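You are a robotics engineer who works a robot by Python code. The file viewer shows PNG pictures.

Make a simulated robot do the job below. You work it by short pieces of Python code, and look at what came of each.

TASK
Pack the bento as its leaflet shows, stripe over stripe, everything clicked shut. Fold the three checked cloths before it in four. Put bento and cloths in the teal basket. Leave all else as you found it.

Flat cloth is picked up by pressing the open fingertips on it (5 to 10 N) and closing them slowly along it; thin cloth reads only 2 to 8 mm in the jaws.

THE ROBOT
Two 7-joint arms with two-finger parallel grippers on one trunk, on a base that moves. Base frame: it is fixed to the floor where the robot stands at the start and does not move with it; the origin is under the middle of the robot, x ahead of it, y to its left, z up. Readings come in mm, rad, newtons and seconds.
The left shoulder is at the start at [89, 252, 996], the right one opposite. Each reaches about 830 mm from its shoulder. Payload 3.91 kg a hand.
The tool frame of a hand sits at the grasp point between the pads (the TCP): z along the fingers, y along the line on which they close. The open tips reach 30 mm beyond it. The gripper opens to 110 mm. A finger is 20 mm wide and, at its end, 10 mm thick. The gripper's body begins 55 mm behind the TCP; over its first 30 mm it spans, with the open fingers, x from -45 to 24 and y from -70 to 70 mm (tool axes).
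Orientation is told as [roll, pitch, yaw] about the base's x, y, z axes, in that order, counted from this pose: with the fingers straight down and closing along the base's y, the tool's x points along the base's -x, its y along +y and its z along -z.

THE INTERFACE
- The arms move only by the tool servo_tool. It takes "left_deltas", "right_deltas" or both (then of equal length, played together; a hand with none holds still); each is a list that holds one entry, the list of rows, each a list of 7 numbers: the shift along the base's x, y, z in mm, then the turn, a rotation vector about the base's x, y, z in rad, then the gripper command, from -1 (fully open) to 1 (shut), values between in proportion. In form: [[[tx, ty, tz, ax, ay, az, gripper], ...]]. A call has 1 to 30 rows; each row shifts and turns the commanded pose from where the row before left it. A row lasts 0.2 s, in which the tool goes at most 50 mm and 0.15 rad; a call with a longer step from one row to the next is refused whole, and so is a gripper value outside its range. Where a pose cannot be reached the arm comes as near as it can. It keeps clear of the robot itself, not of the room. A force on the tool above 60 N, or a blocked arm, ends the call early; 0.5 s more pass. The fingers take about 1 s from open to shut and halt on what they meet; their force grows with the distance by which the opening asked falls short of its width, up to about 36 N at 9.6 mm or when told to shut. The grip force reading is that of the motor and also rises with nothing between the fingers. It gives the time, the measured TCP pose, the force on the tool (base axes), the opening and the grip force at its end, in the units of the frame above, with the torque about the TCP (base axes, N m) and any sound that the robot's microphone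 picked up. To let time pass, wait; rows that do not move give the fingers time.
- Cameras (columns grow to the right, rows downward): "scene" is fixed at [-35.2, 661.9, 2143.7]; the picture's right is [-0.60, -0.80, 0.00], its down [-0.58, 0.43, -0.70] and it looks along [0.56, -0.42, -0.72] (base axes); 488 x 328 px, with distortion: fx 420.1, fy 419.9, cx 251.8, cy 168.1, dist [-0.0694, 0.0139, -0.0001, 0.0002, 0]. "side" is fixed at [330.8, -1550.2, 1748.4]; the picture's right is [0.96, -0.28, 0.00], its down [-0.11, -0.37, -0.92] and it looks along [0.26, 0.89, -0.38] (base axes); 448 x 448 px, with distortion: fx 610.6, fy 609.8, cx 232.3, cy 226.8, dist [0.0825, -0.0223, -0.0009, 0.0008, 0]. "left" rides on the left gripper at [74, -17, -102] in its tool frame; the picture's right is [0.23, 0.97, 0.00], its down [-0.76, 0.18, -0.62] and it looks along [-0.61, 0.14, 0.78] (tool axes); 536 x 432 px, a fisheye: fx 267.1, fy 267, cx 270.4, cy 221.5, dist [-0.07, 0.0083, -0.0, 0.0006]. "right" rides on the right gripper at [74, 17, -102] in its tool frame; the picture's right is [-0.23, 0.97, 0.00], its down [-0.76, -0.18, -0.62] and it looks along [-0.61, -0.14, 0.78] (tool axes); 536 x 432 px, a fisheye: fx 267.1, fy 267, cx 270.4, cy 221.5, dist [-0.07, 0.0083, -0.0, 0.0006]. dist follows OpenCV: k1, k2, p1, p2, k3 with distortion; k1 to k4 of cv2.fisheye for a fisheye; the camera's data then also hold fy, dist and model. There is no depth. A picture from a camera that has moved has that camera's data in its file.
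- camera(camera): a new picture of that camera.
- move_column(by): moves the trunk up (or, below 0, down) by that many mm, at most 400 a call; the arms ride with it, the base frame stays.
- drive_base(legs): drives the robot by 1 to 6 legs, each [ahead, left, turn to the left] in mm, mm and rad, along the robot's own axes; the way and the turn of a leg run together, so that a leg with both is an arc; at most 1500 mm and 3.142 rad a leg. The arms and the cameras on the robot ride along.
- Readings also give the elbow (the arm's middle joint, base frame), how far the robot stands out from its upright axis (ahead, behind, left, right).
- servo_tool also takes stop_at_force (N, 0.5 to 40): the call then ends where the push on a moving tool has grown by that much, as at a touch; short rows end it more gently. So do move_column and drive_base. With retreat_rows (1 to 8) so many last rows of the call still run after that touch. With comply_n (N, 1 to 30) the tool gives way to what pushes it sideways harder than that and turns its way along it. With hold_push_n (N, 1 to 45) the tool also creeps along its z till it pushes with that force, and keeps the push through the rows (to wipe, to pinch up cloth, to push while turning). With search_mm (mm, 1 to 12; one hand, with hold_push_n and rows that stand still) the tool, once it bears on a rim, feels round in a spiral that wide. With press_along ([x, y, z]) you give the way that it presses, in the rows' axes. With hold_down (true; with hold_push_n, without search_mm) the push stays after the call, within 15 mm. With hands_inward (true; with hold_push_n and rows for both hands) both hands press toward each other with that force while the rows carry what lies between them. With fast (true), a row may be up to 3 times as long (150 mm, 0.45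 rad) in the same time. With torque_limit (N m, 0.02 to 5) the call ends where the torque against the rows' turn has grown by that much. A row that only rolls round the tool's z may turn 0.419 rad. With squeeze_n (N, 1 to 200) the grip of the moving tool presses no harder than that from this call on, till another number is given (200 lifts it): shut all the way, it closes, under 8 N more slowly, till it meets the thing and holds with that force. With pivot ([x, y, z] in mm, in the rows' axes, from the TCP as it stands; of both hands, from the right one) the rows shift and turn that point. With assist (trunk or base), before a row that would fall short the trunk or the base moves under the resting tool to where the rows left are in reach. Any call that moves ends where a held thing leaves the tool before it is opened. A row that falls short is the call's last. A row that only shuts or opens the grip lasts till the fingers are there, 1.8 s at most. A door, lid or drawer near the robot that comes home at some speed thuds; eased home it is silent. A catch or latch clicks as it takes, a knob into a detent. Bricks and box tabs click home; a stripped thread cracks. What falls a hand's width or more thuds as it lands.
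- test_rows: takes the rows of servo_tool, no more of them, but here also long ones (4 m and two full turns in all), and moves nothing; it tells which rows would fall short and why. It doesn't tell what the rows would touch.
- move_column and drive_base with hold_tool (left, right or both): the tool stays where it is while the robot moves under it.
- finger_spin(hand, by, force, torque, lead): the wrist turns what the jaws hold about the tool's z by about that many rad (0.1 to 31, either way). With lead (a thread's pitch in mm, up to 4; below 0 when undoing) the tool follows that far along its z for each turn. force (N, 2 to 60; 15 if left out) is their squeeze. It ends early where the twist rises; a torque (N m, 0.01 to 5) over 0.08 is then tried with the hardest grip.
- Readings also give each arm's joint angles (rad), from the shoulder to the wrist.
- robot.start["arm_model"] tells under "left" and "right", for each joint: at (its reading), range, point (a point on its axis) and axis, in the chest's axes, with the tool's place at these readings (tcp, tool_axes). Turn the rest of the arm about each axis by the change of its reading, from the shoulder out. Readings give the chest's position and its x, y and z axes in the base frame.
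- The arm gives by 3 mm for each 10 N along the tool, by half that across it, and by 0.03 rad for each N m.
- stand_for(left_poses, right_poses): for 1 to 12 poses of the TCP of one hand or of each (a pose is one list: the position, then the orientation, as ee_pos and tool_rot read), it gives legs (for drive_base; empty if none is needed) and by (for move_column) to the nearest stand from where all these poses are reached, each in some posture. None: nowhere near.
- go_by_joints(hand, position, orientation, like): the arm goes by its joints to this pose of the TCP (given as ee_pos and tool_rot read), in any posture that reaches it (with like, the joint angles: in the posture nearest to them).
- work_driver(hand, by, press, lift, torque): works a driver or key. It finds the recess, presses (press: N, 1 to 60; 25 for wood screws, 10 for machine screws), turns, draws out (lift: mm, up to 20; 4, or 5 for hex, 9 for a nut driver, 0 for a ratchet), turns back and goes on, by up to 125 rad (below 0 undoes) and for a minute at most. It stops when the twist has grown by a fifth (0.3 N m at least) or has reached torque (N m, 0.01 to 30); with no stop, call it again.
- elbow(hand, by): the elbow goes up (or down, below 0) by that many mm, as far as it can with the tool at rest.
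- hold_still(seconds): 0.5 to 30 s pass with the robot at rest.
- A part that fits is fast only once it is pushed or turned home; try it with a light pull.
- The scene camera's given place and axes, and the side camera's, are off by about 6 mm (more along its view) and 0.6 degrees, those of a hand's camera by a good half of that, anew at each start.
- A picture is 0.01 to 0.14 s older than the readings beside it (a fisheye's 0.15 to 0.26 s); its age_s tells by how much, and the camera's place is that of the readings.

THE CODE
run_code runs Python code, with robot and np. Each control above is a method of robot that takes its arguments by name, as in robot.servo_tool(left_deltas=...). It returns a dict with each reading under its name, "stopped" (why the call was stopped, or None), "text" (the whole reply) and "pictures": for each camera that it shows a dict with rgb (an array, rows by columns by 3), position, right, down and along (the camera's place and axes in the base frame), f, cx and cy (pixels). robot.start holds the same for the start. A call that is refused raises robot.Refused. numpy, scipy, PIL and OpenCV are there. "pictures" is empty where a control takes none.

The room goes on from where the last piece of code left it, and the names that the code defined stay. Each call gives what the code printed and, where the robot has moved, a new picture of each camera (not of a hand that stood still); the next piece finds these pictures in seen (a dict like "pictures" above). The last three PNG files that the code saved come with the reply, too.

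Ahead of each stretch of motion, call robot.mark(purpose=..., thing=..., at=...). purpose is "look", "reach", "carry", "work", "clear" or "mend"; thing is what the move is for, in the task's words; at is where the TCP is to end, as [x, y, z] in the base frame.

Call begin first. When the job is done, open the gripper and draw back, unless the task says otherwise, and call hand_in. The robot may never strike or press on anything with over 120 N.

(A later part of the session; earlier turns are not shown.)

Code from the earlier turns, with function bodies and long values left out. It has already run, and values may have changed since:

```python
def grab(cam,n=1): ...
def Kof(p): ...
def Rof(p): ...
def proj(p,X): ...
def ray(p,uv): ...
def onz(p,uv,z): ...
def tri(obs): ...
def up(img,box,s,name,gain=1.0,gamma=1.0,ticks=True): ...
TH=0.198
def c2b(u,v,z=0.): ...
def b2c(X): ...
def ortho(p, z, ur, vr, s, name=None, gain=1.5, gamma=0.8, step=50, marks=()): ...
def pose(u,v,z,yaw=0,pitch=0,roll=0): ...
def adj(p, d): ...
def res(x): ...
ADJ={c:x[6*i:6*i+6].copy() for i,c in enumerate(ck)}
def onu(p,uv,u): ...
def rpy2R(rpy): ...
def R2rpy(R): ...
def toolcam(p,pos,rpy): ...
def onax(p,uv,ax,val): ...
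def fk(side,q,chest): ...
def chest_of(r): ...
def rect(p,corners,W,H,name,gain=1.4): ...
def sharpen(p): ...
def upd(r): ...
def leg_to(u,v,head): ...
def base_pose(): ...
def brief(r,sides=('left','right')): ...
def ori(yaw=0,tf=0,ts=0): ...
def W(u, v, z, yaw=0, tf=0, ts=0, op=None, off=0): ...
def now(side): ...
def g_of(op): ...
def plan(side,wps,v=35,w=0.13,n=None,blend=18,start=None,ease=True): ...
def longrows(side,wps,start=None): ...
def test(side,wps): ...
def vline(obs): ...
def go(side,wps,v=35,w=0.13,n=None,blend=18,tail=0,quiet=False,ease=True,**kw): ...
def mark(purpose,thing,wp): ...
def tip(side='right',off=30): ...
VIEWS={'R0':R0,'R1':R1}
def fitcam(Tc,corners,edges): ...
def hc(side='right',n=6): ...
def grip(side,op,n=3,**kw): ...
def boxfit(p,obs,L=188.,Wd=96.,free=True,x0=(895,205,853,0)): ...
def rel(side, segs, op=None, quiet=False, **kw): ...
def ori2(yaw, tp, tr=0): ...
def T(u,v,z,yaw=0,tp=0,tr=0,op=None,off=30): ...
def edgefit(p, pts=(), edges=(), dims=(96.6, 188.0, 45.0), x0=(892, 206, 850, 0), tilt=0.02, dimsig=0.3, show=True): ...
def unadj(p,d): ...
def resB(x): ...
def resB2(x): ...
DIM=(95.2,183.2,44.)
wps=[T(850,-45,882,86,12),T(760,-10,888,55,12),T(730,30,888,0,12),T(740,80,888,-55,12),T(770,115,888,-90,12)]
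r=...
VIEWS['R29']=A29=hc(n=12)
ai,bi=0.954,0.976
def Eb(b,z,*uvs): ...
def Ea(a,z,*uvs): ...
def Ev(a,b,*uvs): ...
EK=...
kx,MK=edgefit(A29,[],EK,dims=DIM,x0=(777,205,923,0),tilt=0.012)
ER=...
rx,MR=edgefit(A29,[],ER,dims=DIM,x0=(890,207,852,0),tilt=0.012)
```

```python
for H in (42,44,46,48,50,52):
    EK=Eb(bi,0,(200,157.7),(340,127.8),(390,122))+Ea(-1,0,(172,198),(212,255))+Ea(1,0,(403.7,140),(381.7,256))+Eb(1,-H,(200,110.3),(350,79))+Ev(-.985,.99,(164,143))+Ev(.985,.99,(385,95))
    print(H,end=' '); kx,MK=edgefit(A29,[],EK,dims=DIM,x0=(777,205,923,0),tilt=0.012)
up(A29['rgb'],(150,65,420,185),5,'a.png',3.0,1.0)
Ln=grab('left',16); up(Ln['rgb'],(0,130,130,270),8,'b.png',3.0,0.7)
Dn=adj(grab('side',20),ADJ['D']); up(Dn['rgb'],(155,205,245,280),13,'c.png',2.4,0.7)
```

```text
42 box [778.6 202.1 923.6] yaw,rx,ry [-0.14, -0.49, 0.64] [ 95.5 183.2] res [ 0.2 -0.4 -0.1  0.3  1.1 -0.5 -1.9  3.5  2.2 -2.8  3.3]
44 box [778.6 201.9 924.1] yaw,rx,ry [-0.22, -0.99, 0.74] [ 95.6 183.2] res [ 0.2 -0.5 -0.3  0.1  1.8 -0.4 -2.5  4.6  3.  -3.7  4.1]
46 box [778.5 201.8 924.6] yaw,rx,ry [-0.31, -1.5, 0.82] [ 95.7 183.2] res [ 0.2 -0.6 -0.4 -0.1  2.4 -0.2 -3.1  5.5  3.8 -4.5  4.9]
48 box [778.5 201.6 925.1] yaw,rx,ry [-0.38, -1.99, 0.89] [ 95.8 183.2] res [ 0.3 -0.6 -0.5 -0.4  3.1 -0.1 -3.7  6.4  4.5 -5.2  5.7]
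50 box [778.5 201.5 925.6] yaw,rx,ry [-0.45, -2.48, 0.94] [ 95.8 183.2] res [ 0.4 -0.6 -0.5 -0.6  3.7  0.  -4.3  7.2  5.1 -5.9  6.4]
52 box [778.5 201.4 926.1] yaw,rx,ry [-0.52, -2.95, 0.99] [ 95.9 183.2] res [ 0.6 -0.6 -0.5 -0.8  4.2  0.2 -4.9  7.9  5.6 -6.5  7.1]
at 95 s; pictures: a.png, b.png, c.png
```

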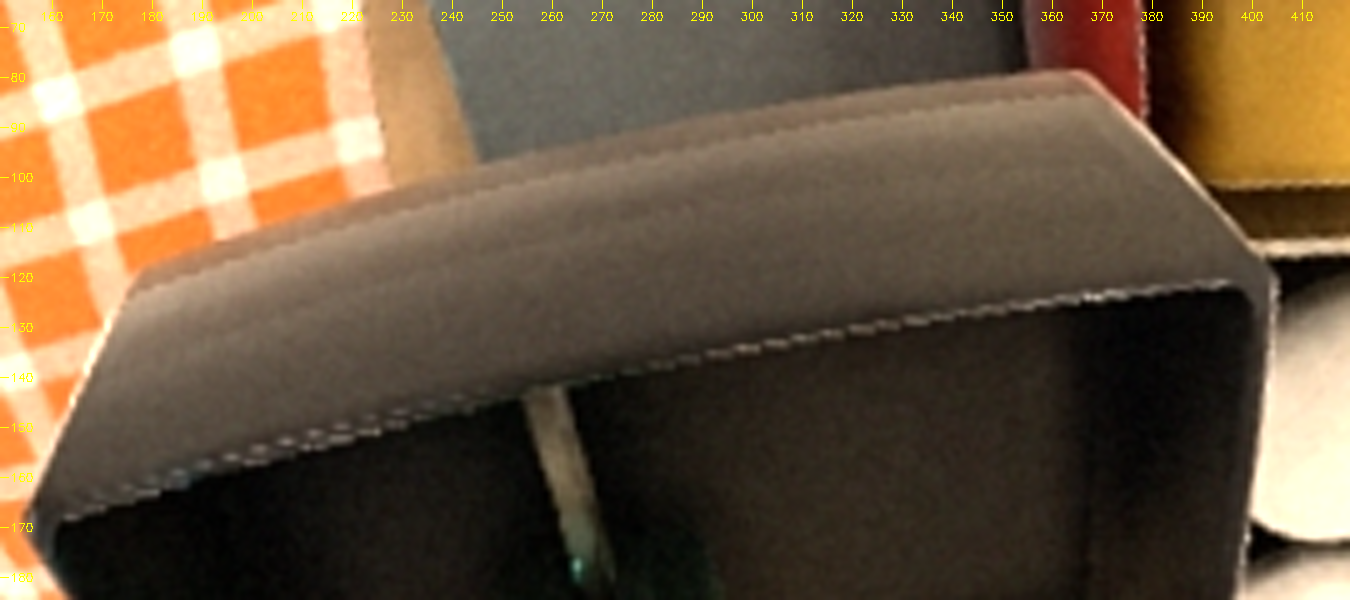

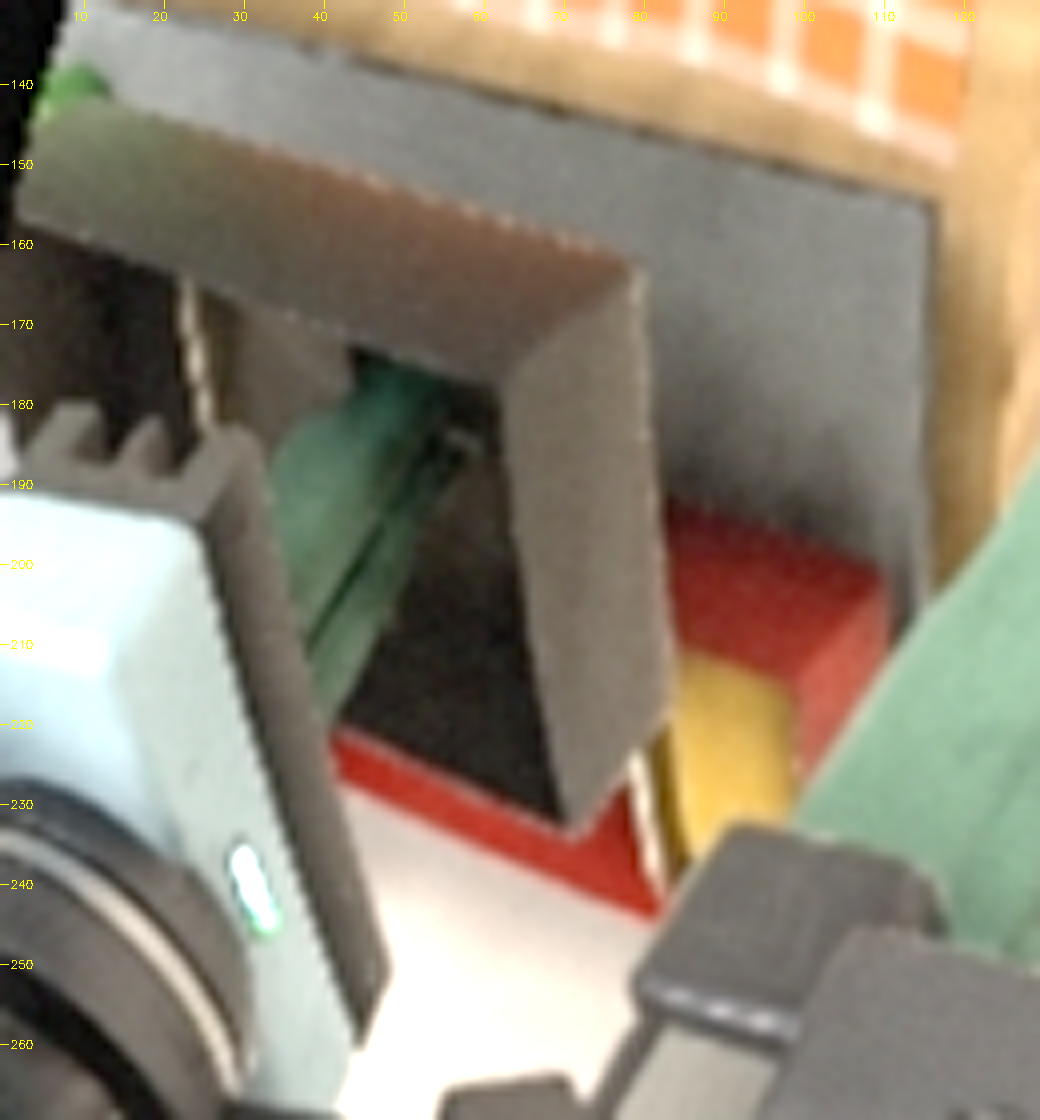

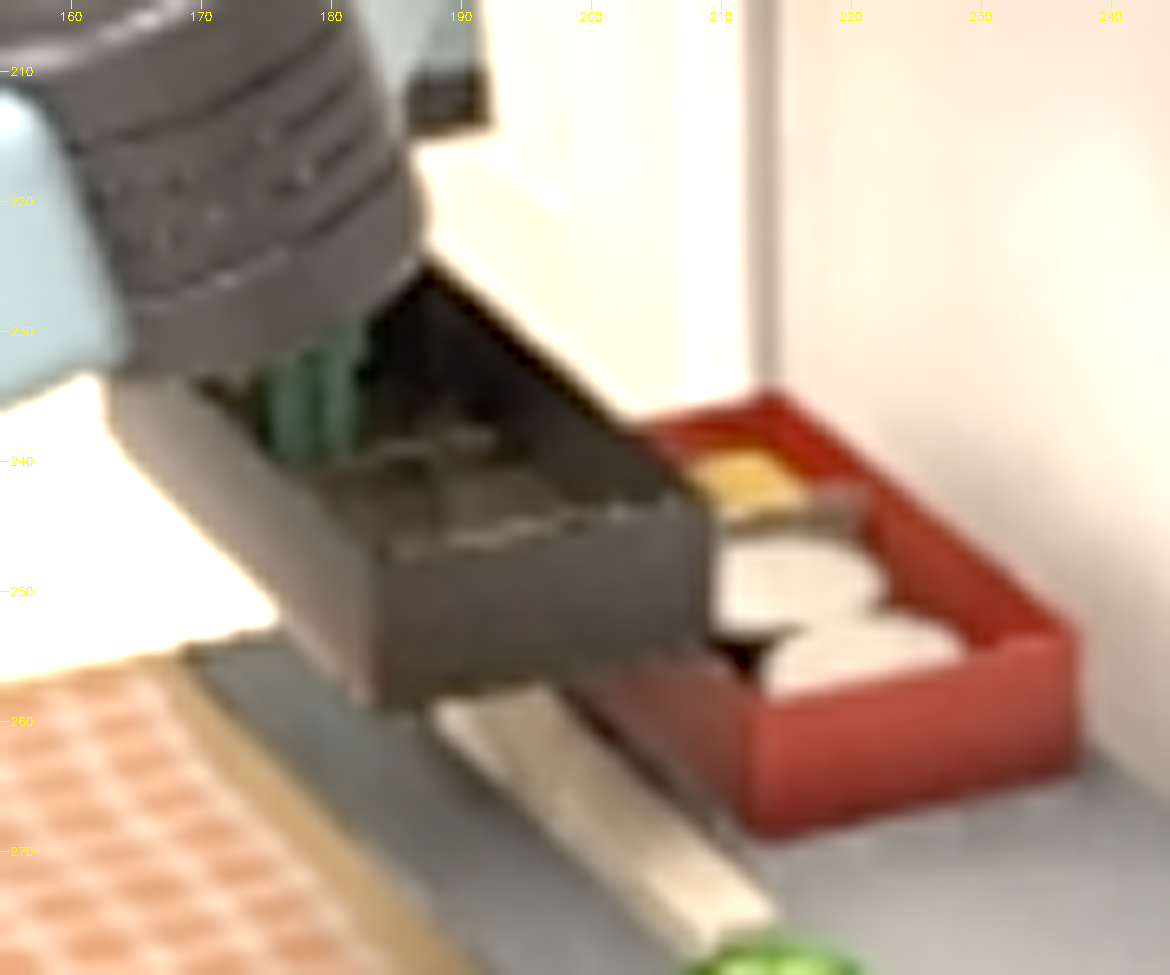

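```python
for H in (37,39):
    EK=Eb(bi,0,(200,157.7),(340,127.8),(390,122))+Ea(-1,0,(172,198),(212,255))+Ea(1,0,(403.7,140),(381.7,256))+Eb(1,-H,(200,110.3),(350,79))+Ev(-.985,.99,(164,143))+Ev(.985,.99,(385,95))
    print(H,end=' '); kx,MK=edgefit(A29,[],EK,dims=DIM,x0=(777,205,923,0),tilt=0.012)
wps=[T(860,247,887,-90.3,11.8),T(876.8,248.8,874,-90.4,11.8)]
print(test('right',wps))
r=go('right',wps,v=22,blend=8)
print(tip())
VIEWS['R30']=A30=hc(n=16)
up(A30['rgb'],(140,40,430,290),4.6,'a.png',2.8,0.7)
Ln=grab('left',16); up(Ln['rgb'],(0,130,130,270),8,'b.png',3.0,0.7)
Dn=adj(grab('side',20),ADJ['D']); up(Dn['rgb'],(175,205,250,280),14,'c.png',2.4,0.7)
```

```text
37 box [778.7 202.7 922.3] yaw,rx,ry [0.11, 0.79, 0.33] [ 95.2 183.2] res [ 0.6  0.1  0.4  0.9 -0.7 -0.7 -0.4  0.5 -0.4 -0.5  1.2]
39 box [778.7 202.5 922.8] yaw,rx,ry [0.01, 0.28, 0.47] [ 95.3 183.2] res [ 0.4 -0.1  0.2  0.7  0.1 -0.6 -1.   1.8  0.7 -1.5  2. ]
every row is in reach
t 96.7 stopped: None
  right uvz [876.5 255.6 903.1] rpy_c [  0.  -12.  -90.5] F_uvz [-3.2 -2.   8.4] T [0.53, -0.56, 0.06] open 2.1 gf 35.9 q [2.42, 0.09, -1.72, 0.8, 1.68, -1.78, 2.39] elb [ 648.9   88.  1063. ]
  | right joints allow a turn about the tool's z of: [0.524, -5.411] | stops so far: 1
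[876.4 249.3 873.8]
at 97 s; pictures: scene, right, side, a.png, b.png, c.png
```

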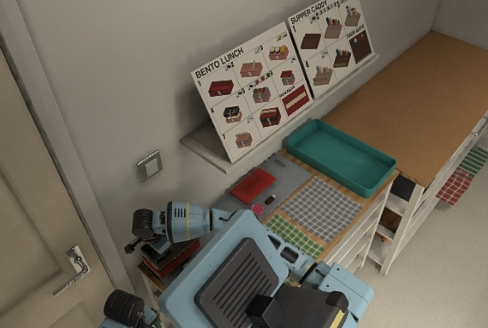

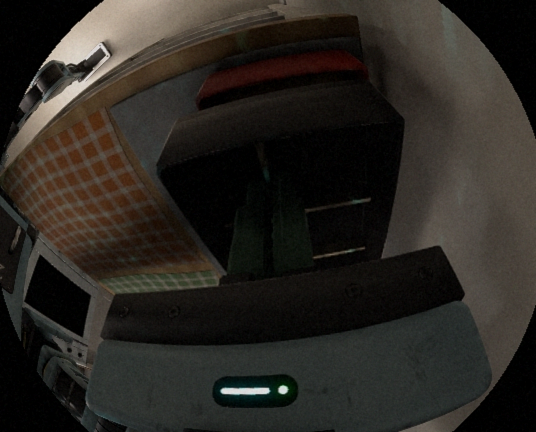

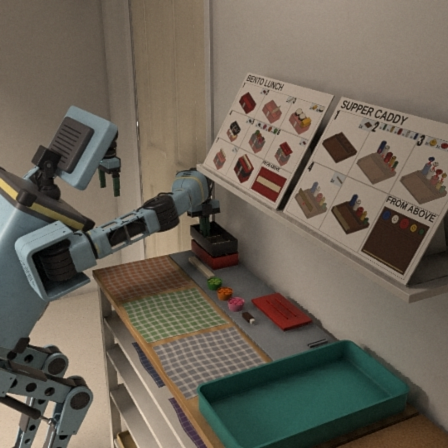

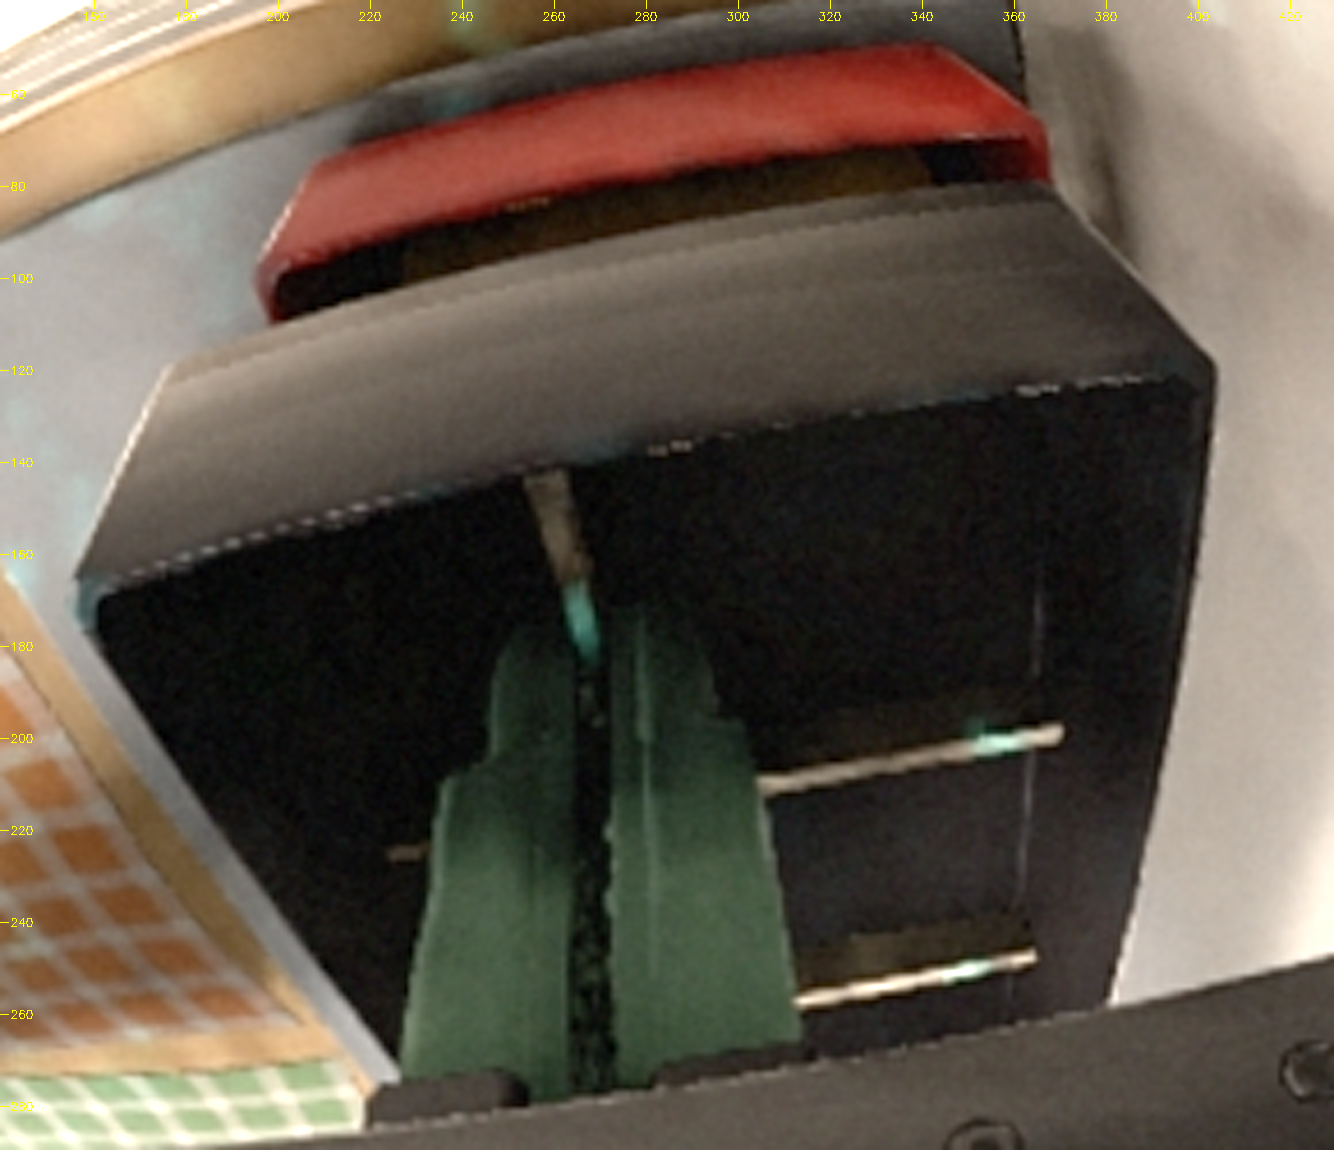

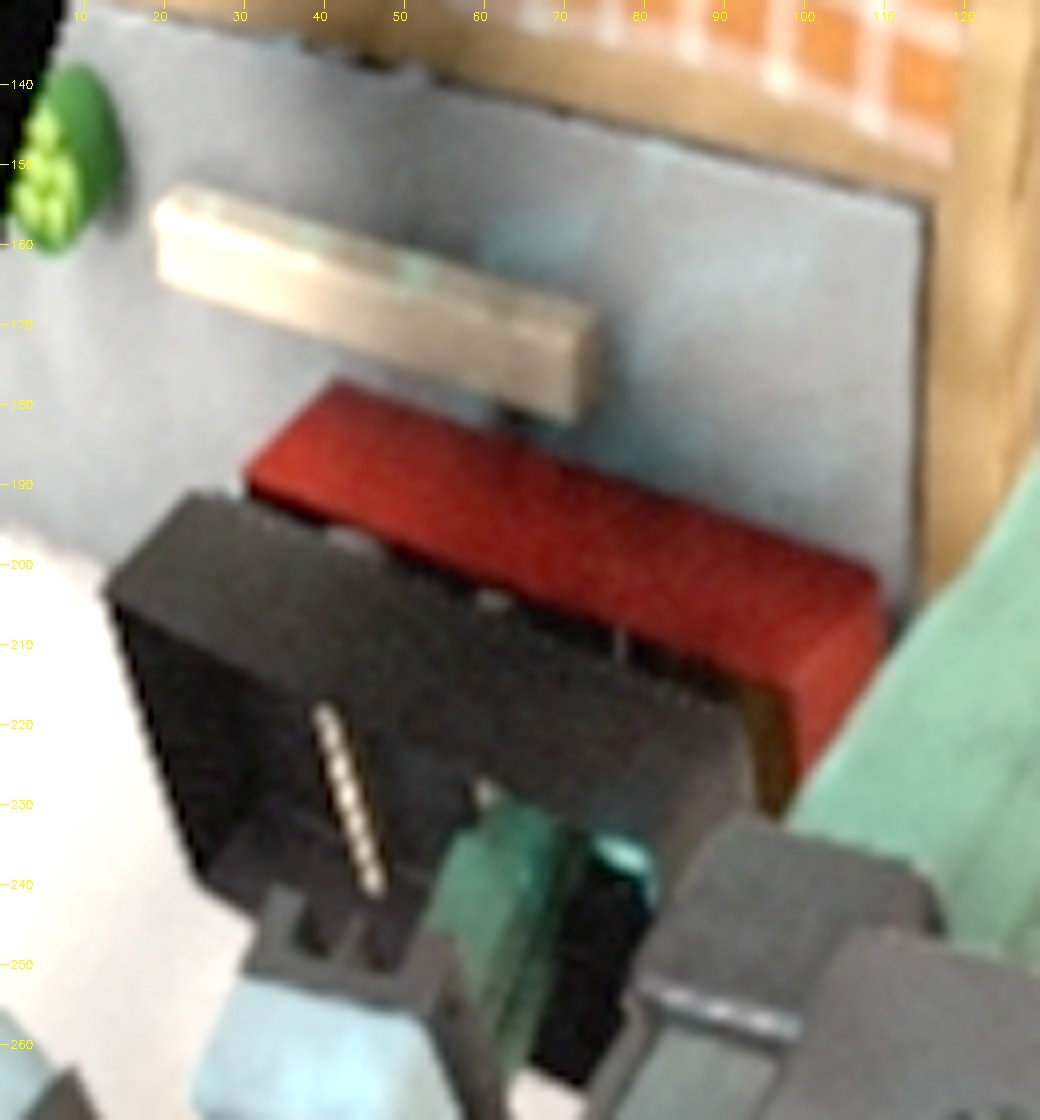

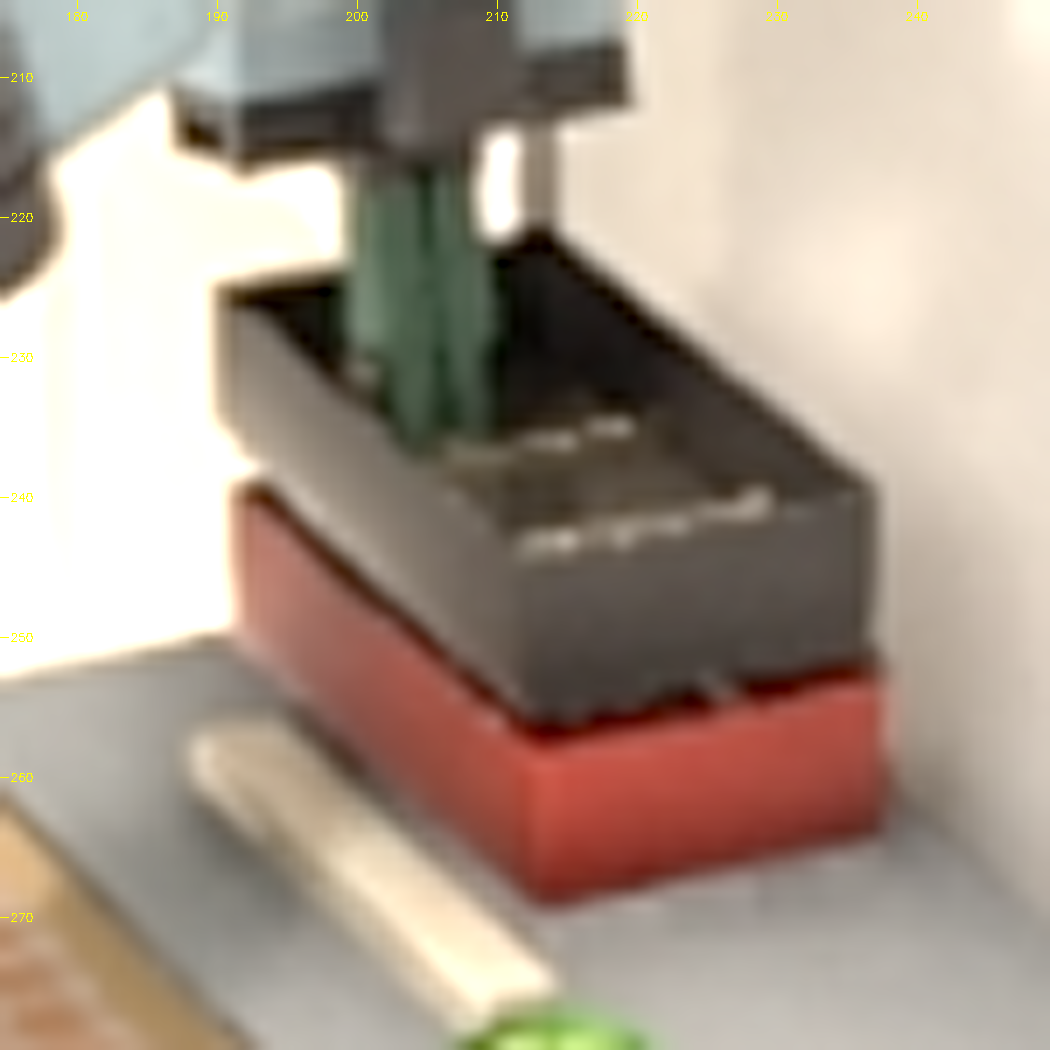

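```python
up(A30['rgb'],(170,60,260,130),13,'a.png',3.0,0.7)
up(A30['rgb'],(310,40,400,110),13,'b.png',3.0,0.7)
EK=Eb(bi,0,(200,157.7),(340,127.8),(390,122))+Ea(-1,0,(172,198),(212,255))+Ea(1,0,(403.7,140),(381.7,256))+Eb(1,-37.5,(200,110.3),(350,79))+Ev(-.985,.99,(164,143))+Ev(.985,.99,(385,95))
kx,MK=edgefit(A30,[],EK,dims=DIM,x0=(888,213,910,0),tilt=0.006)
ER=Eb(bi,0,(210,96.5),(255,84),(350,69.3))+Ea(-1,0,(196.5,104))+Ea(1,0,(367.8,77))+Eb(1,-44,(215,72.5),(330,49.3))+Ev(-.985,.99,(201,86))+Ev(.985,.99,(355,57))
rx,MR=edgefit(A30,[],ER,dims=DIM,x0=(888,213,855,0),tilt=0.006)
print('left-end corners blk',b2c(MK([(-1,1,-37.5),(1,1,-37.5)])),'red',b2c(MR([(-1,1,0),(1,1,0)])))
LA=adj(Ln,ADJ['L'])
for nm,o in {'red NR top':[(LA,(30,188.5)),(Dn,(212.6,257.8))],'red NR bot':[(LA,(41.5,176.5)),(Dn,(213.3,269.6))],'blk NR top':[(LA,(12.3,203.3)),(Dn,(211.3,244.3))],'blk NR bot':[(LA,(23.5,191)),(Dn,(212.2,254.7))],'red NL top':[(LA,(97.5,214.5)),(Dn,(190.9,239.2))],'blk NL bot':[(LA,(91,218.5)),(Dn,(190.4,235))],'blk FR top':[(LA,(24.5,240.5)),(Dn,(237,238.8))]}.items():
    X,e=tri(o); print(nm,b2c(X),e)
```

```text
box [888.1 213.6 908.5] yaw,rx,ry [-0.41, 0.41, 0.14] [ 95.2 183.2] res [ 0.8  0.2  0.4  0.8 -0.3 -0.6 -0.9  0.7 -0.4 -0.8  1.5]
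box [894.6 213.8 851.7] yaw,rx,ry [-0.42, -0.39, 0.04] [ 95.3 183.2] res [ 0.1 -0.6 -0.1  0.7 -0.3  1.6  1.3 -1.5  1. ]
left-end corners blk [[841.  305.8 871.7]
 [936.2 305.2 871.5]] red [[847.6 305.7 851.1]
 [942.9 305.  851.1]]
red NR top [844.6 119.6 855. ] [array([-0.2,  0.6]), array([-0.2,  0.3])]
red NR bot [845.5 117.  811. ] [array([-0.2,  0.6]), array([-0.2,  0.3])]
blk NR top [839.1 115.3 909.6] [array([-0.,  0.]), array([-0.,  0.])]
blk NR bot [840.7 113.6 870.5] [array([-0.1,  0.4]), array([-0.1,  0.2])]
red NL top [845.9 302.8 854. ] [array([-0.1,  0.5]), array([-0.1,  0.2])]
blk NL bot [842.2 299.4 872. ] [array([-0.3,  1.1]), array([-0.3,  0.4])]
blk FR top [936.9 114.9 909.3] [array([-0.1,  0.5]), array([-0.2,  0.3])]
at 97 s; pictures: a.png, b.png
```

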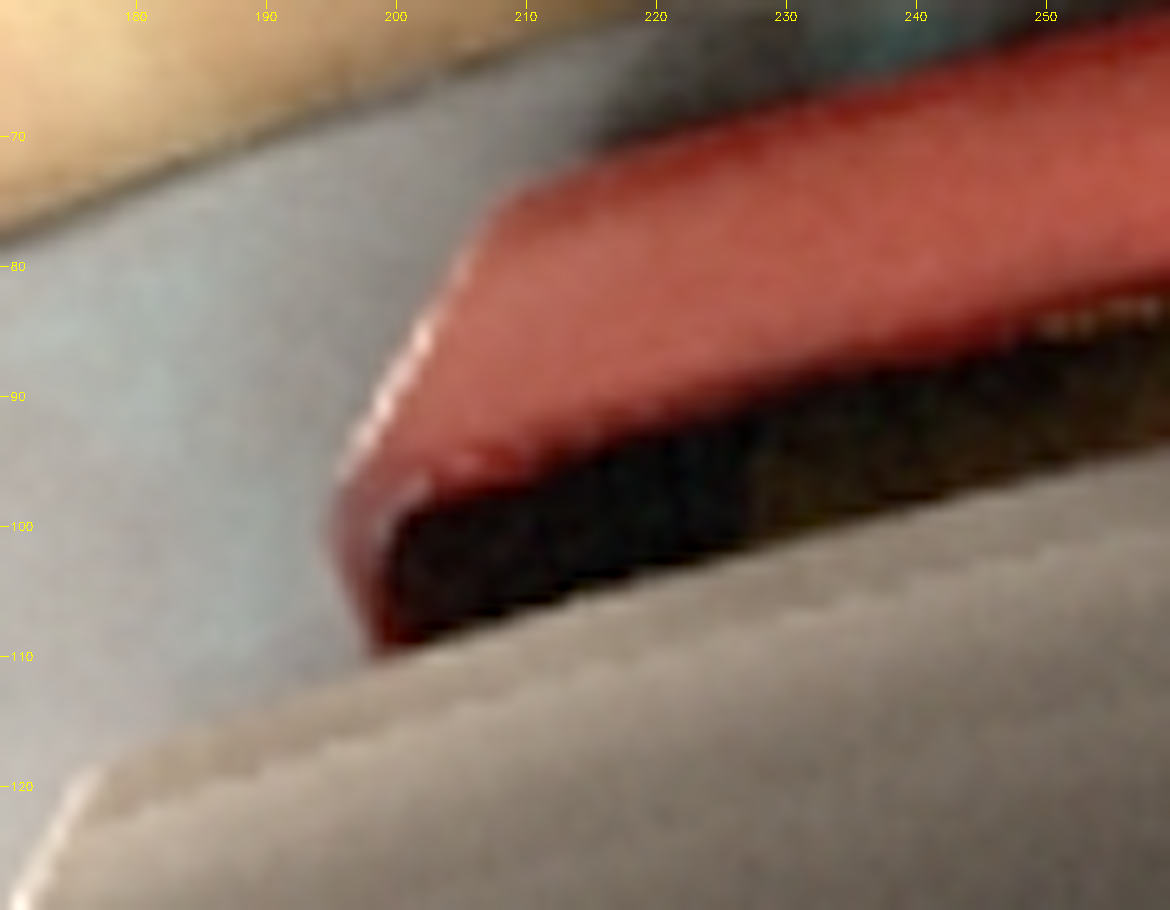

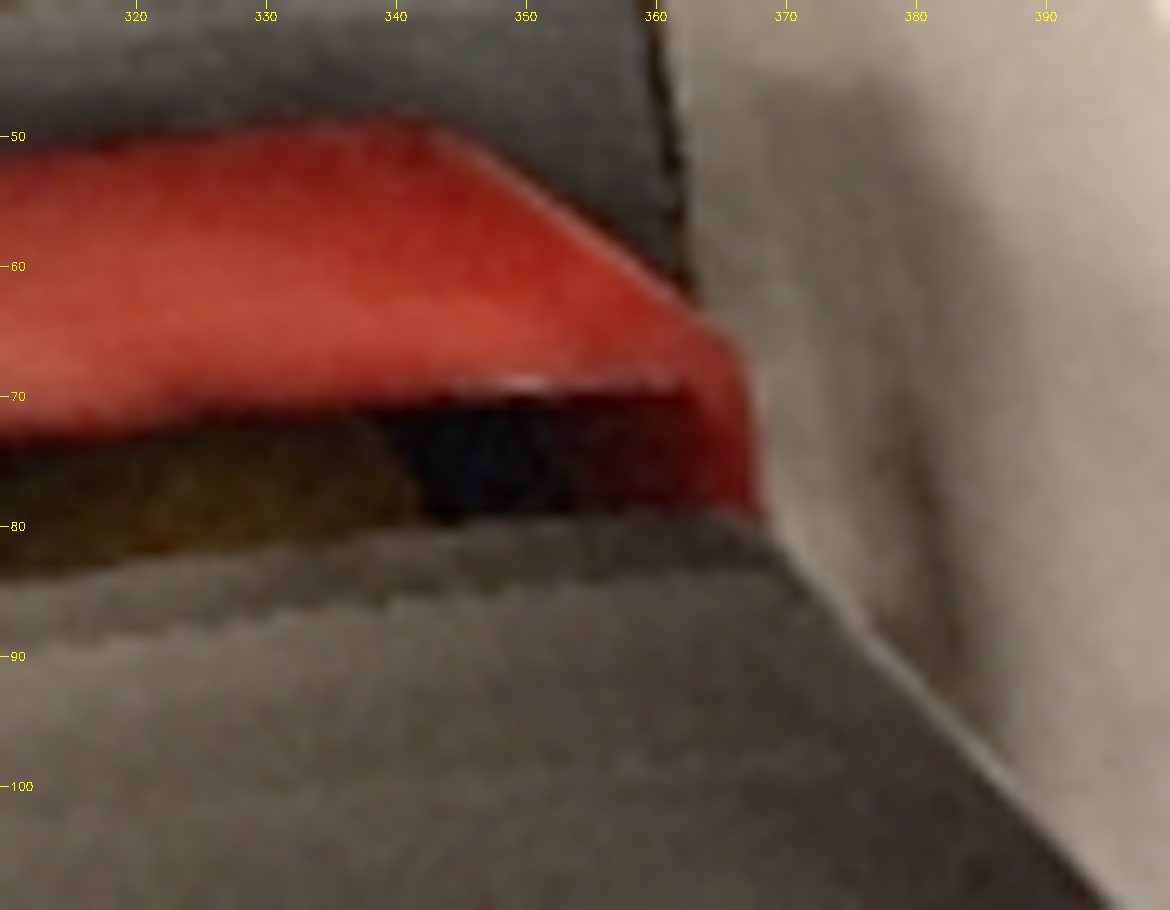

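```python
r=rel('right',[(5.8,0.8,-2,2),(0,0,-6,3)],stop_at_force=3)
VIEWS['R31']=A31=hc(n=16)
up(A31['rgb'],(160,45,410,135),5.6,'a.png',3.0,0.7)
Ln=adj(grab('left',16),ADJ['L']); up(Ln['rgb'],(5,165,120,250),11,'b.png',3.0,0.7)
Dn=adj(grab('side',20),ADJ['D']); up(Dn['rgb'],(180,215,250,280),15,'c.png',2.4,0.7)
```

```text
t 98.0 stopped: None
  right uvz [883.1 255.9 896.1] rpy_c [  0.1 -12.2 -90.4] F_uvz [ 0.2  0.3 -0.3] T [-0.04, -0.0, 0.02] open 2.1 gf 36.4 q [2.4, 0.07, -1.72, 0.76, 1.66, -1.78, 2.36] elb [ 649.5   95.  1058. ]
  | right joints allow a turn about the tool's z of: [0.524, -5.236] | stops so far: 1
  tip [883.1 249.5 866.8]
at 98 s; pictures: scene, right, side, a.png, b.png, c.png
```

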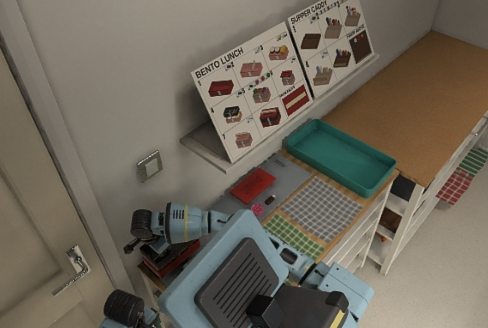

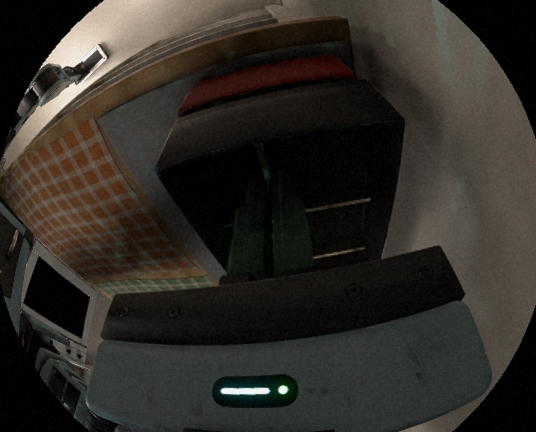

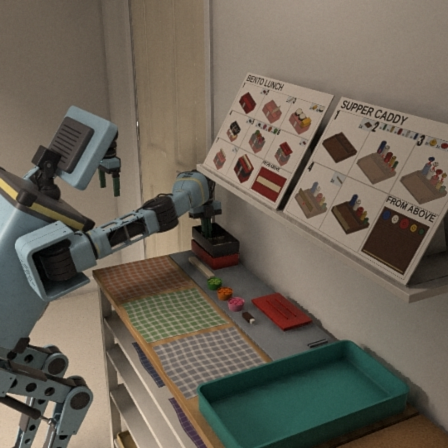

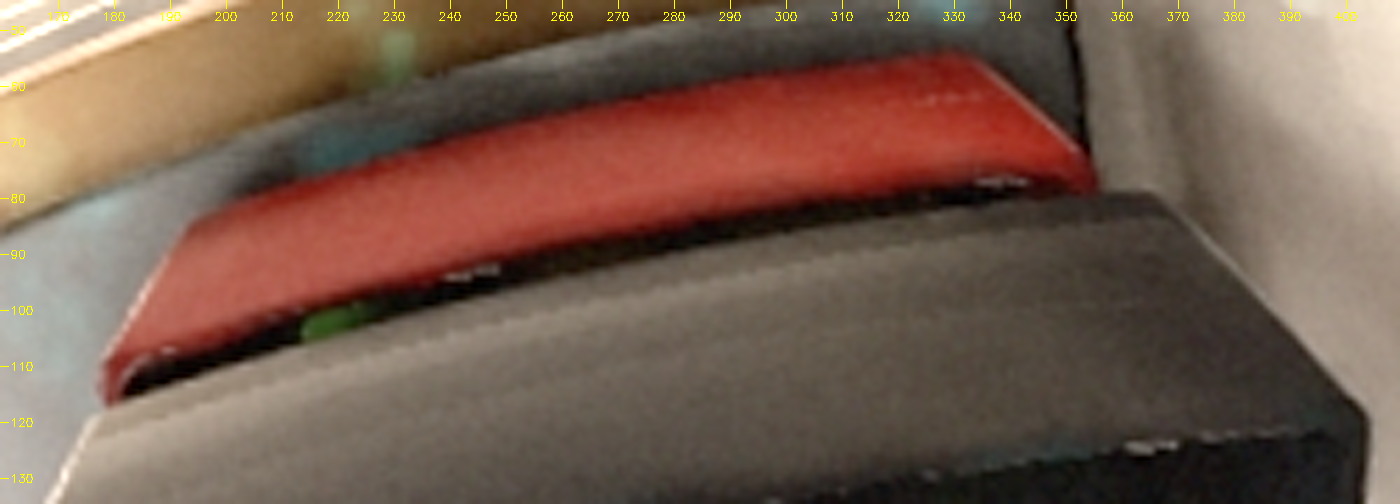

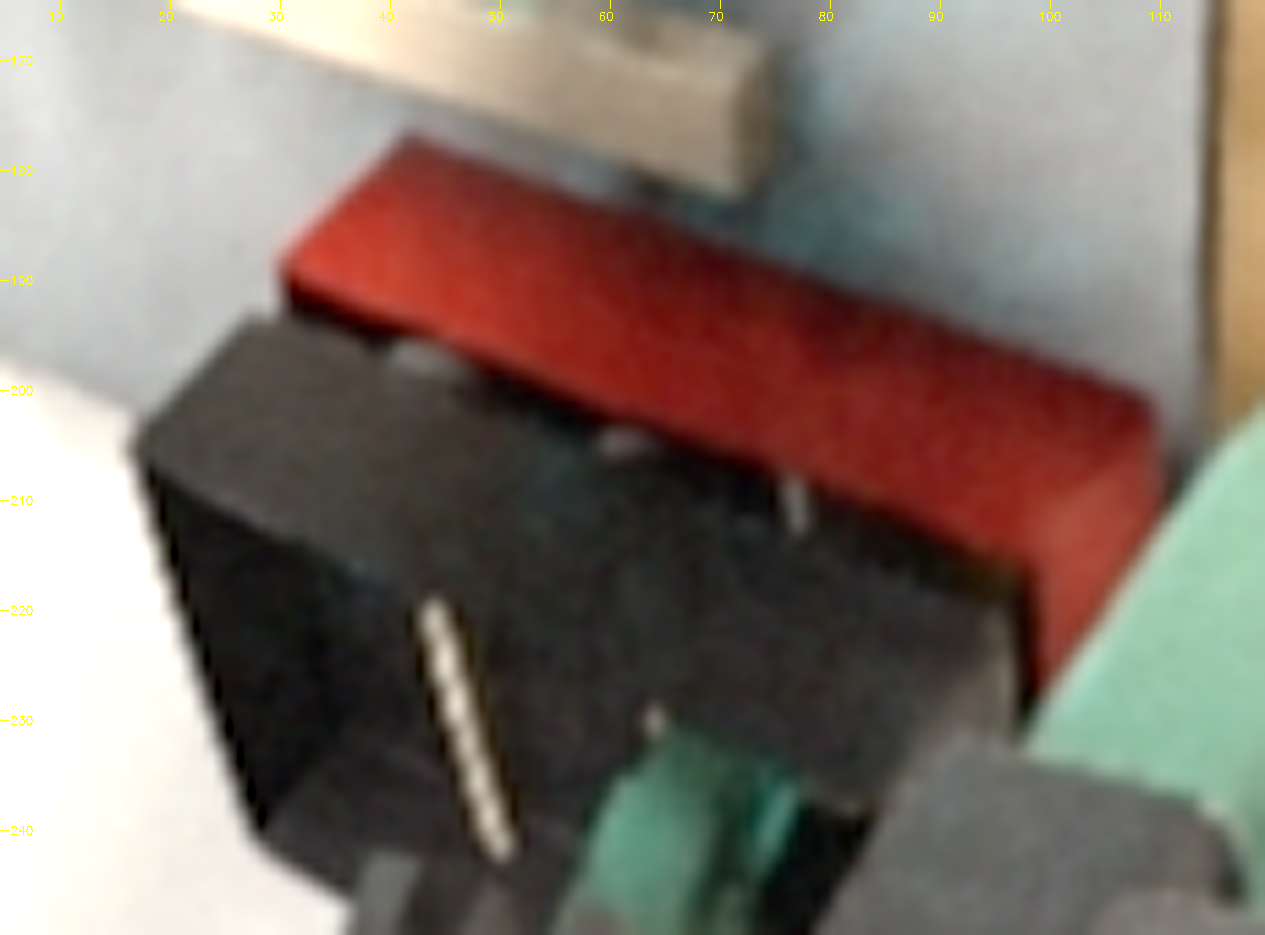

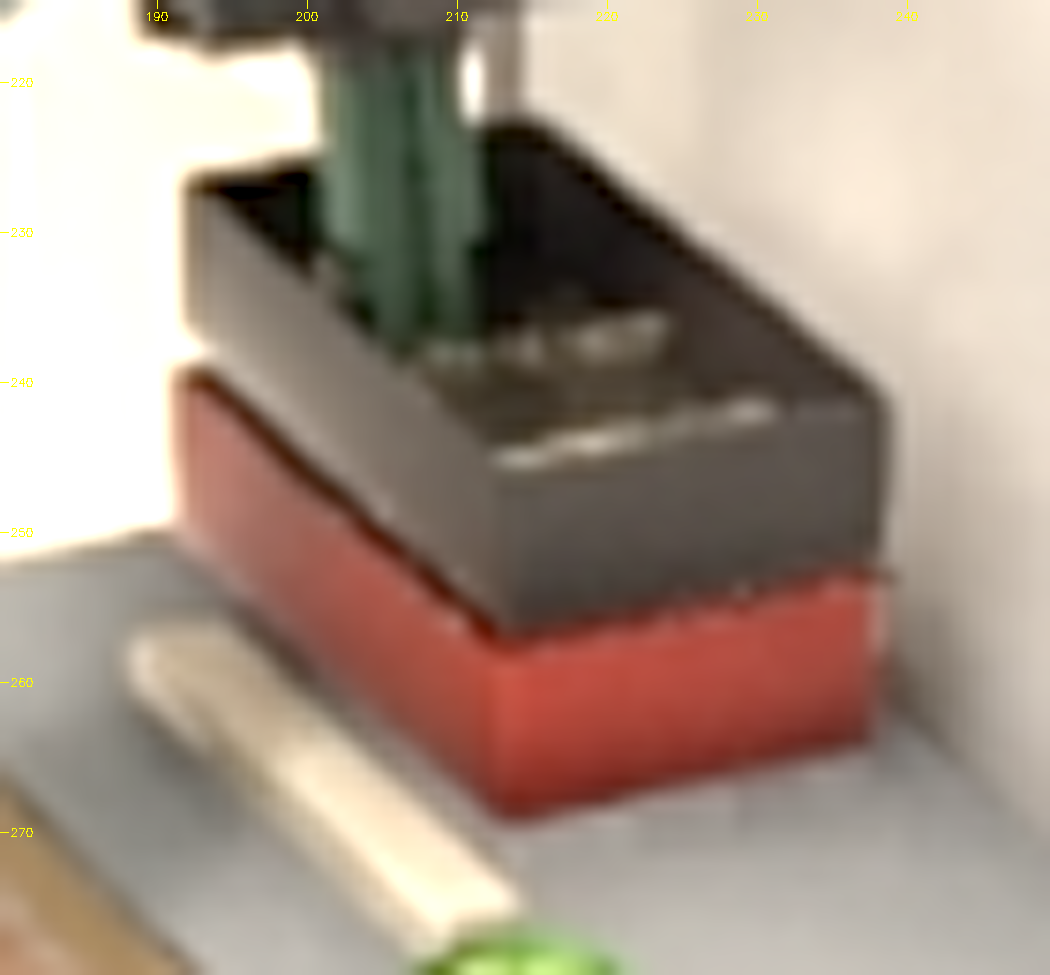

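```python
print('age',A31['age_s'])
r=upd(robot.hold_still(seconds=0.5)); brief(r,('right',))
VIEWS['R32']=A32=hc(n=16); print('age',A32['age_s'])
up(A32['rgb'],(160,45,410,135),5.6,'a.png',3.0,0.7)
```

```text
age 0.232
t 98.5 stopped: None
  right uvz [883. 256. 896.] rpy_c [  0.1 -12.2 -90.4] F_uvz [ 0.2 -0.  -0.1] T [-0.04, -0.0, 0.01] open 2.1 gf 36.0 q [2.4, 0.07, -1.72, 0.76, 1.66, -1.78, 2.37] elb [ 649.5   95.  1058. ]
  | stops so far: 1
age 0.208
at 98 s; pictures: scene, side, a.png
```

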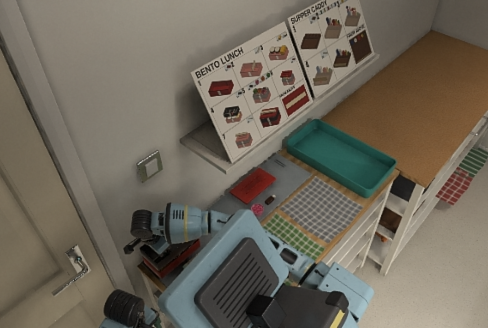

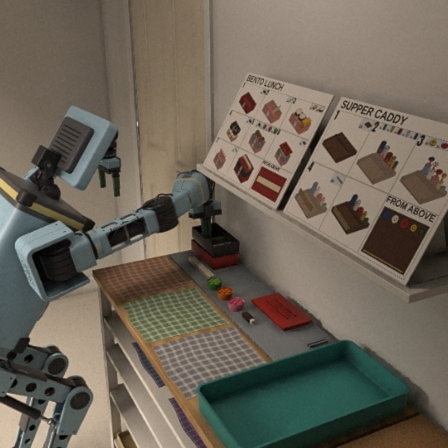

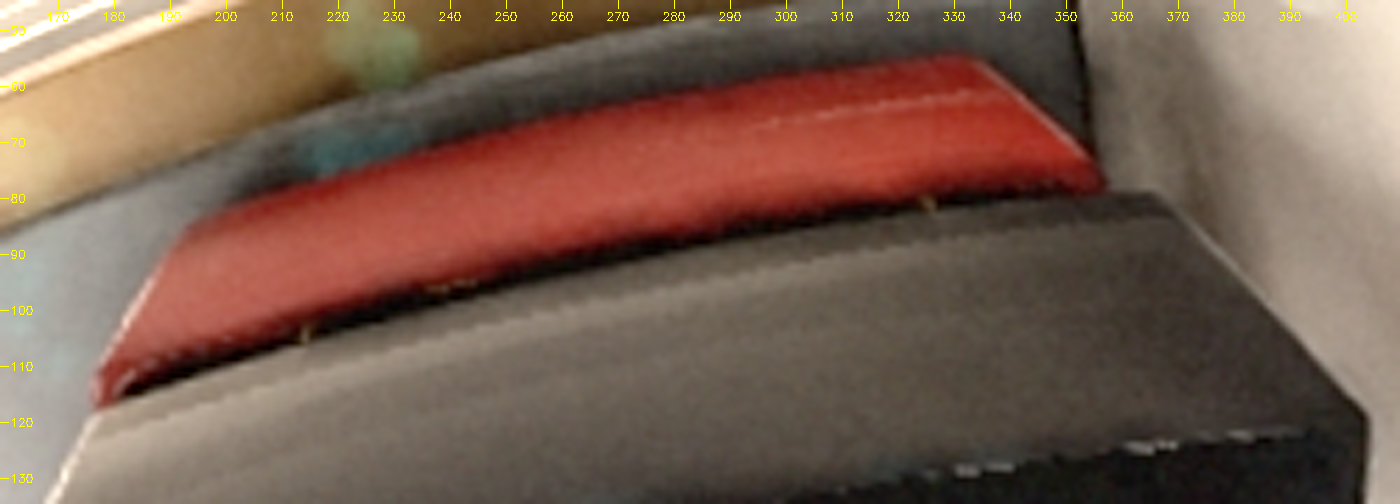

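```python
kx,MK=edgefit(A32,[],EK,dims=DIM,x0=(888,213,900,0),tilt=0.006)
ER=Eb(bi,0,(195,109.5),(240,94.3),(335,77.7))+Ea(-1,0,(175.8,114))+Ea(1,0,(357,77))+Eb(1,-44,(200,82),(320,54.6))+Ev(-.985,.99,(185.3,96))+Ev(.985,.99,(344,63.5))
rx,MR=edgefit(A32,[],ER,dims=DIM,x0=(888,213,855,0),tilt=0.006)
print('left-end corners blk',b2c(MK([(-1,1,-37.5),(1,1,-37.5)])),'red',b2c(MR([(-1,1,0),(1,1,0)])))
Dn=adj(grab('side',30),ADJ['D']); up(Dn['rgb'],(180,215,250,280),15,'c.png',2.4,0.7)
```

```text
box [894.5 214.1 901.4] yaw,rx,ry [-0.43, 0.32, 0.11] [ 95.2 183.2] res [ 0.7  0.1  0.4  0.9 -0.3 -0.7 -0.7  0.7 -0.3 -0.8  1.5]
box [891.7 213.3 853.8] yaw,rx,ry [-0.32, -0.52, 0.1] [ 95.3 183.2] res [ 1.1 -2.2 -0.3  0.4  0.4  1.6  1.3 -1.1 -0.1]
left-end corners blk [[847.5 306.2 864.5]
 [942.7 305.5 864.3]] red [[844.6 305.2 853.1]
 [939.9 304.7 852.9]]
at 98 s; pictures: c.png
```

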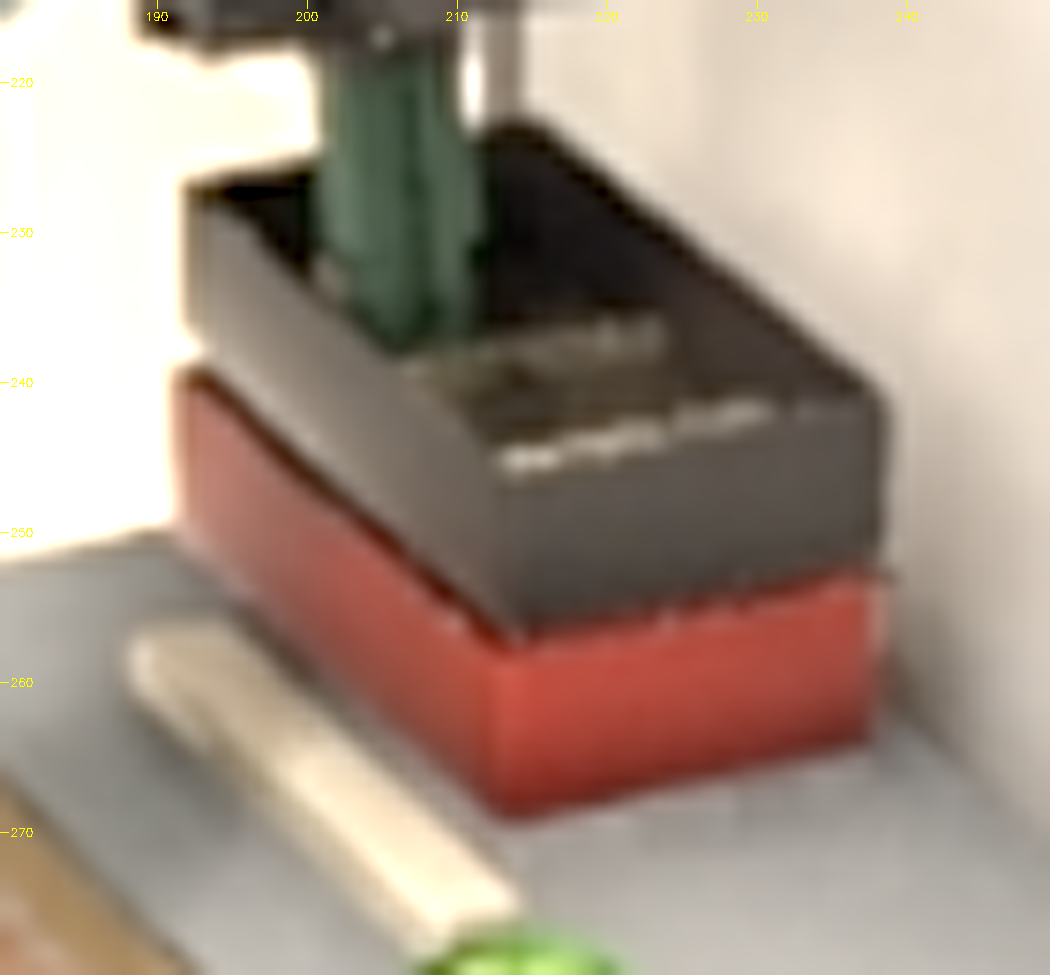

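```python
robot.mark(purpose='work',thing='black tier',at=[float(a) for a in T(880,248.7,855,-90,12)[0]])
r=rel('right',[(-2.7,-0.7,0,1),(0,0,0,1),(0,0,-16,10)],stop_at_force=4)
VIEWS['R33']=A33=hc(n=16)
up(A33['rgb'],(160,45,410,135),5.6,'a.png',3.0,0.7)
Dn=adj(grab('side',20),ADJ['D']); up(Dn['rgb'],(180,215,250,280),15,'c.png',2.4,0.7)
```

```text
t 100.8 stopped: stopped in row 9 (right hand): the force on the tool changed by as much as was asked; the commanded pose now lies on the row's line, as far along as the tool got
  right uvz [879.6 254.9 889.9] rpy_c [  0.1 -12.4 -90.2] F_uvz [-0.2 -0.4  0. ] T [-0.14, -0.01, -0.01] open 2.1 gf 35.9 q [2.4, 0.08, -1.74, 0.79, 1.67, -1.76, 2.38] elb [ 650.1   89.9 1058.1]
  | right joints allow a turn about the tool's z of: [0.524, -5.236] | stops so far: 1 | stopped in row 9 (right hand): the force on the tool changed by as much as was asked; the commanded pose now lies on the row's line, as far along as the tool got
  tip [879.7 248.4 860.6]
at 101 s; pictures: scene, right, side, a.png, c.png
```

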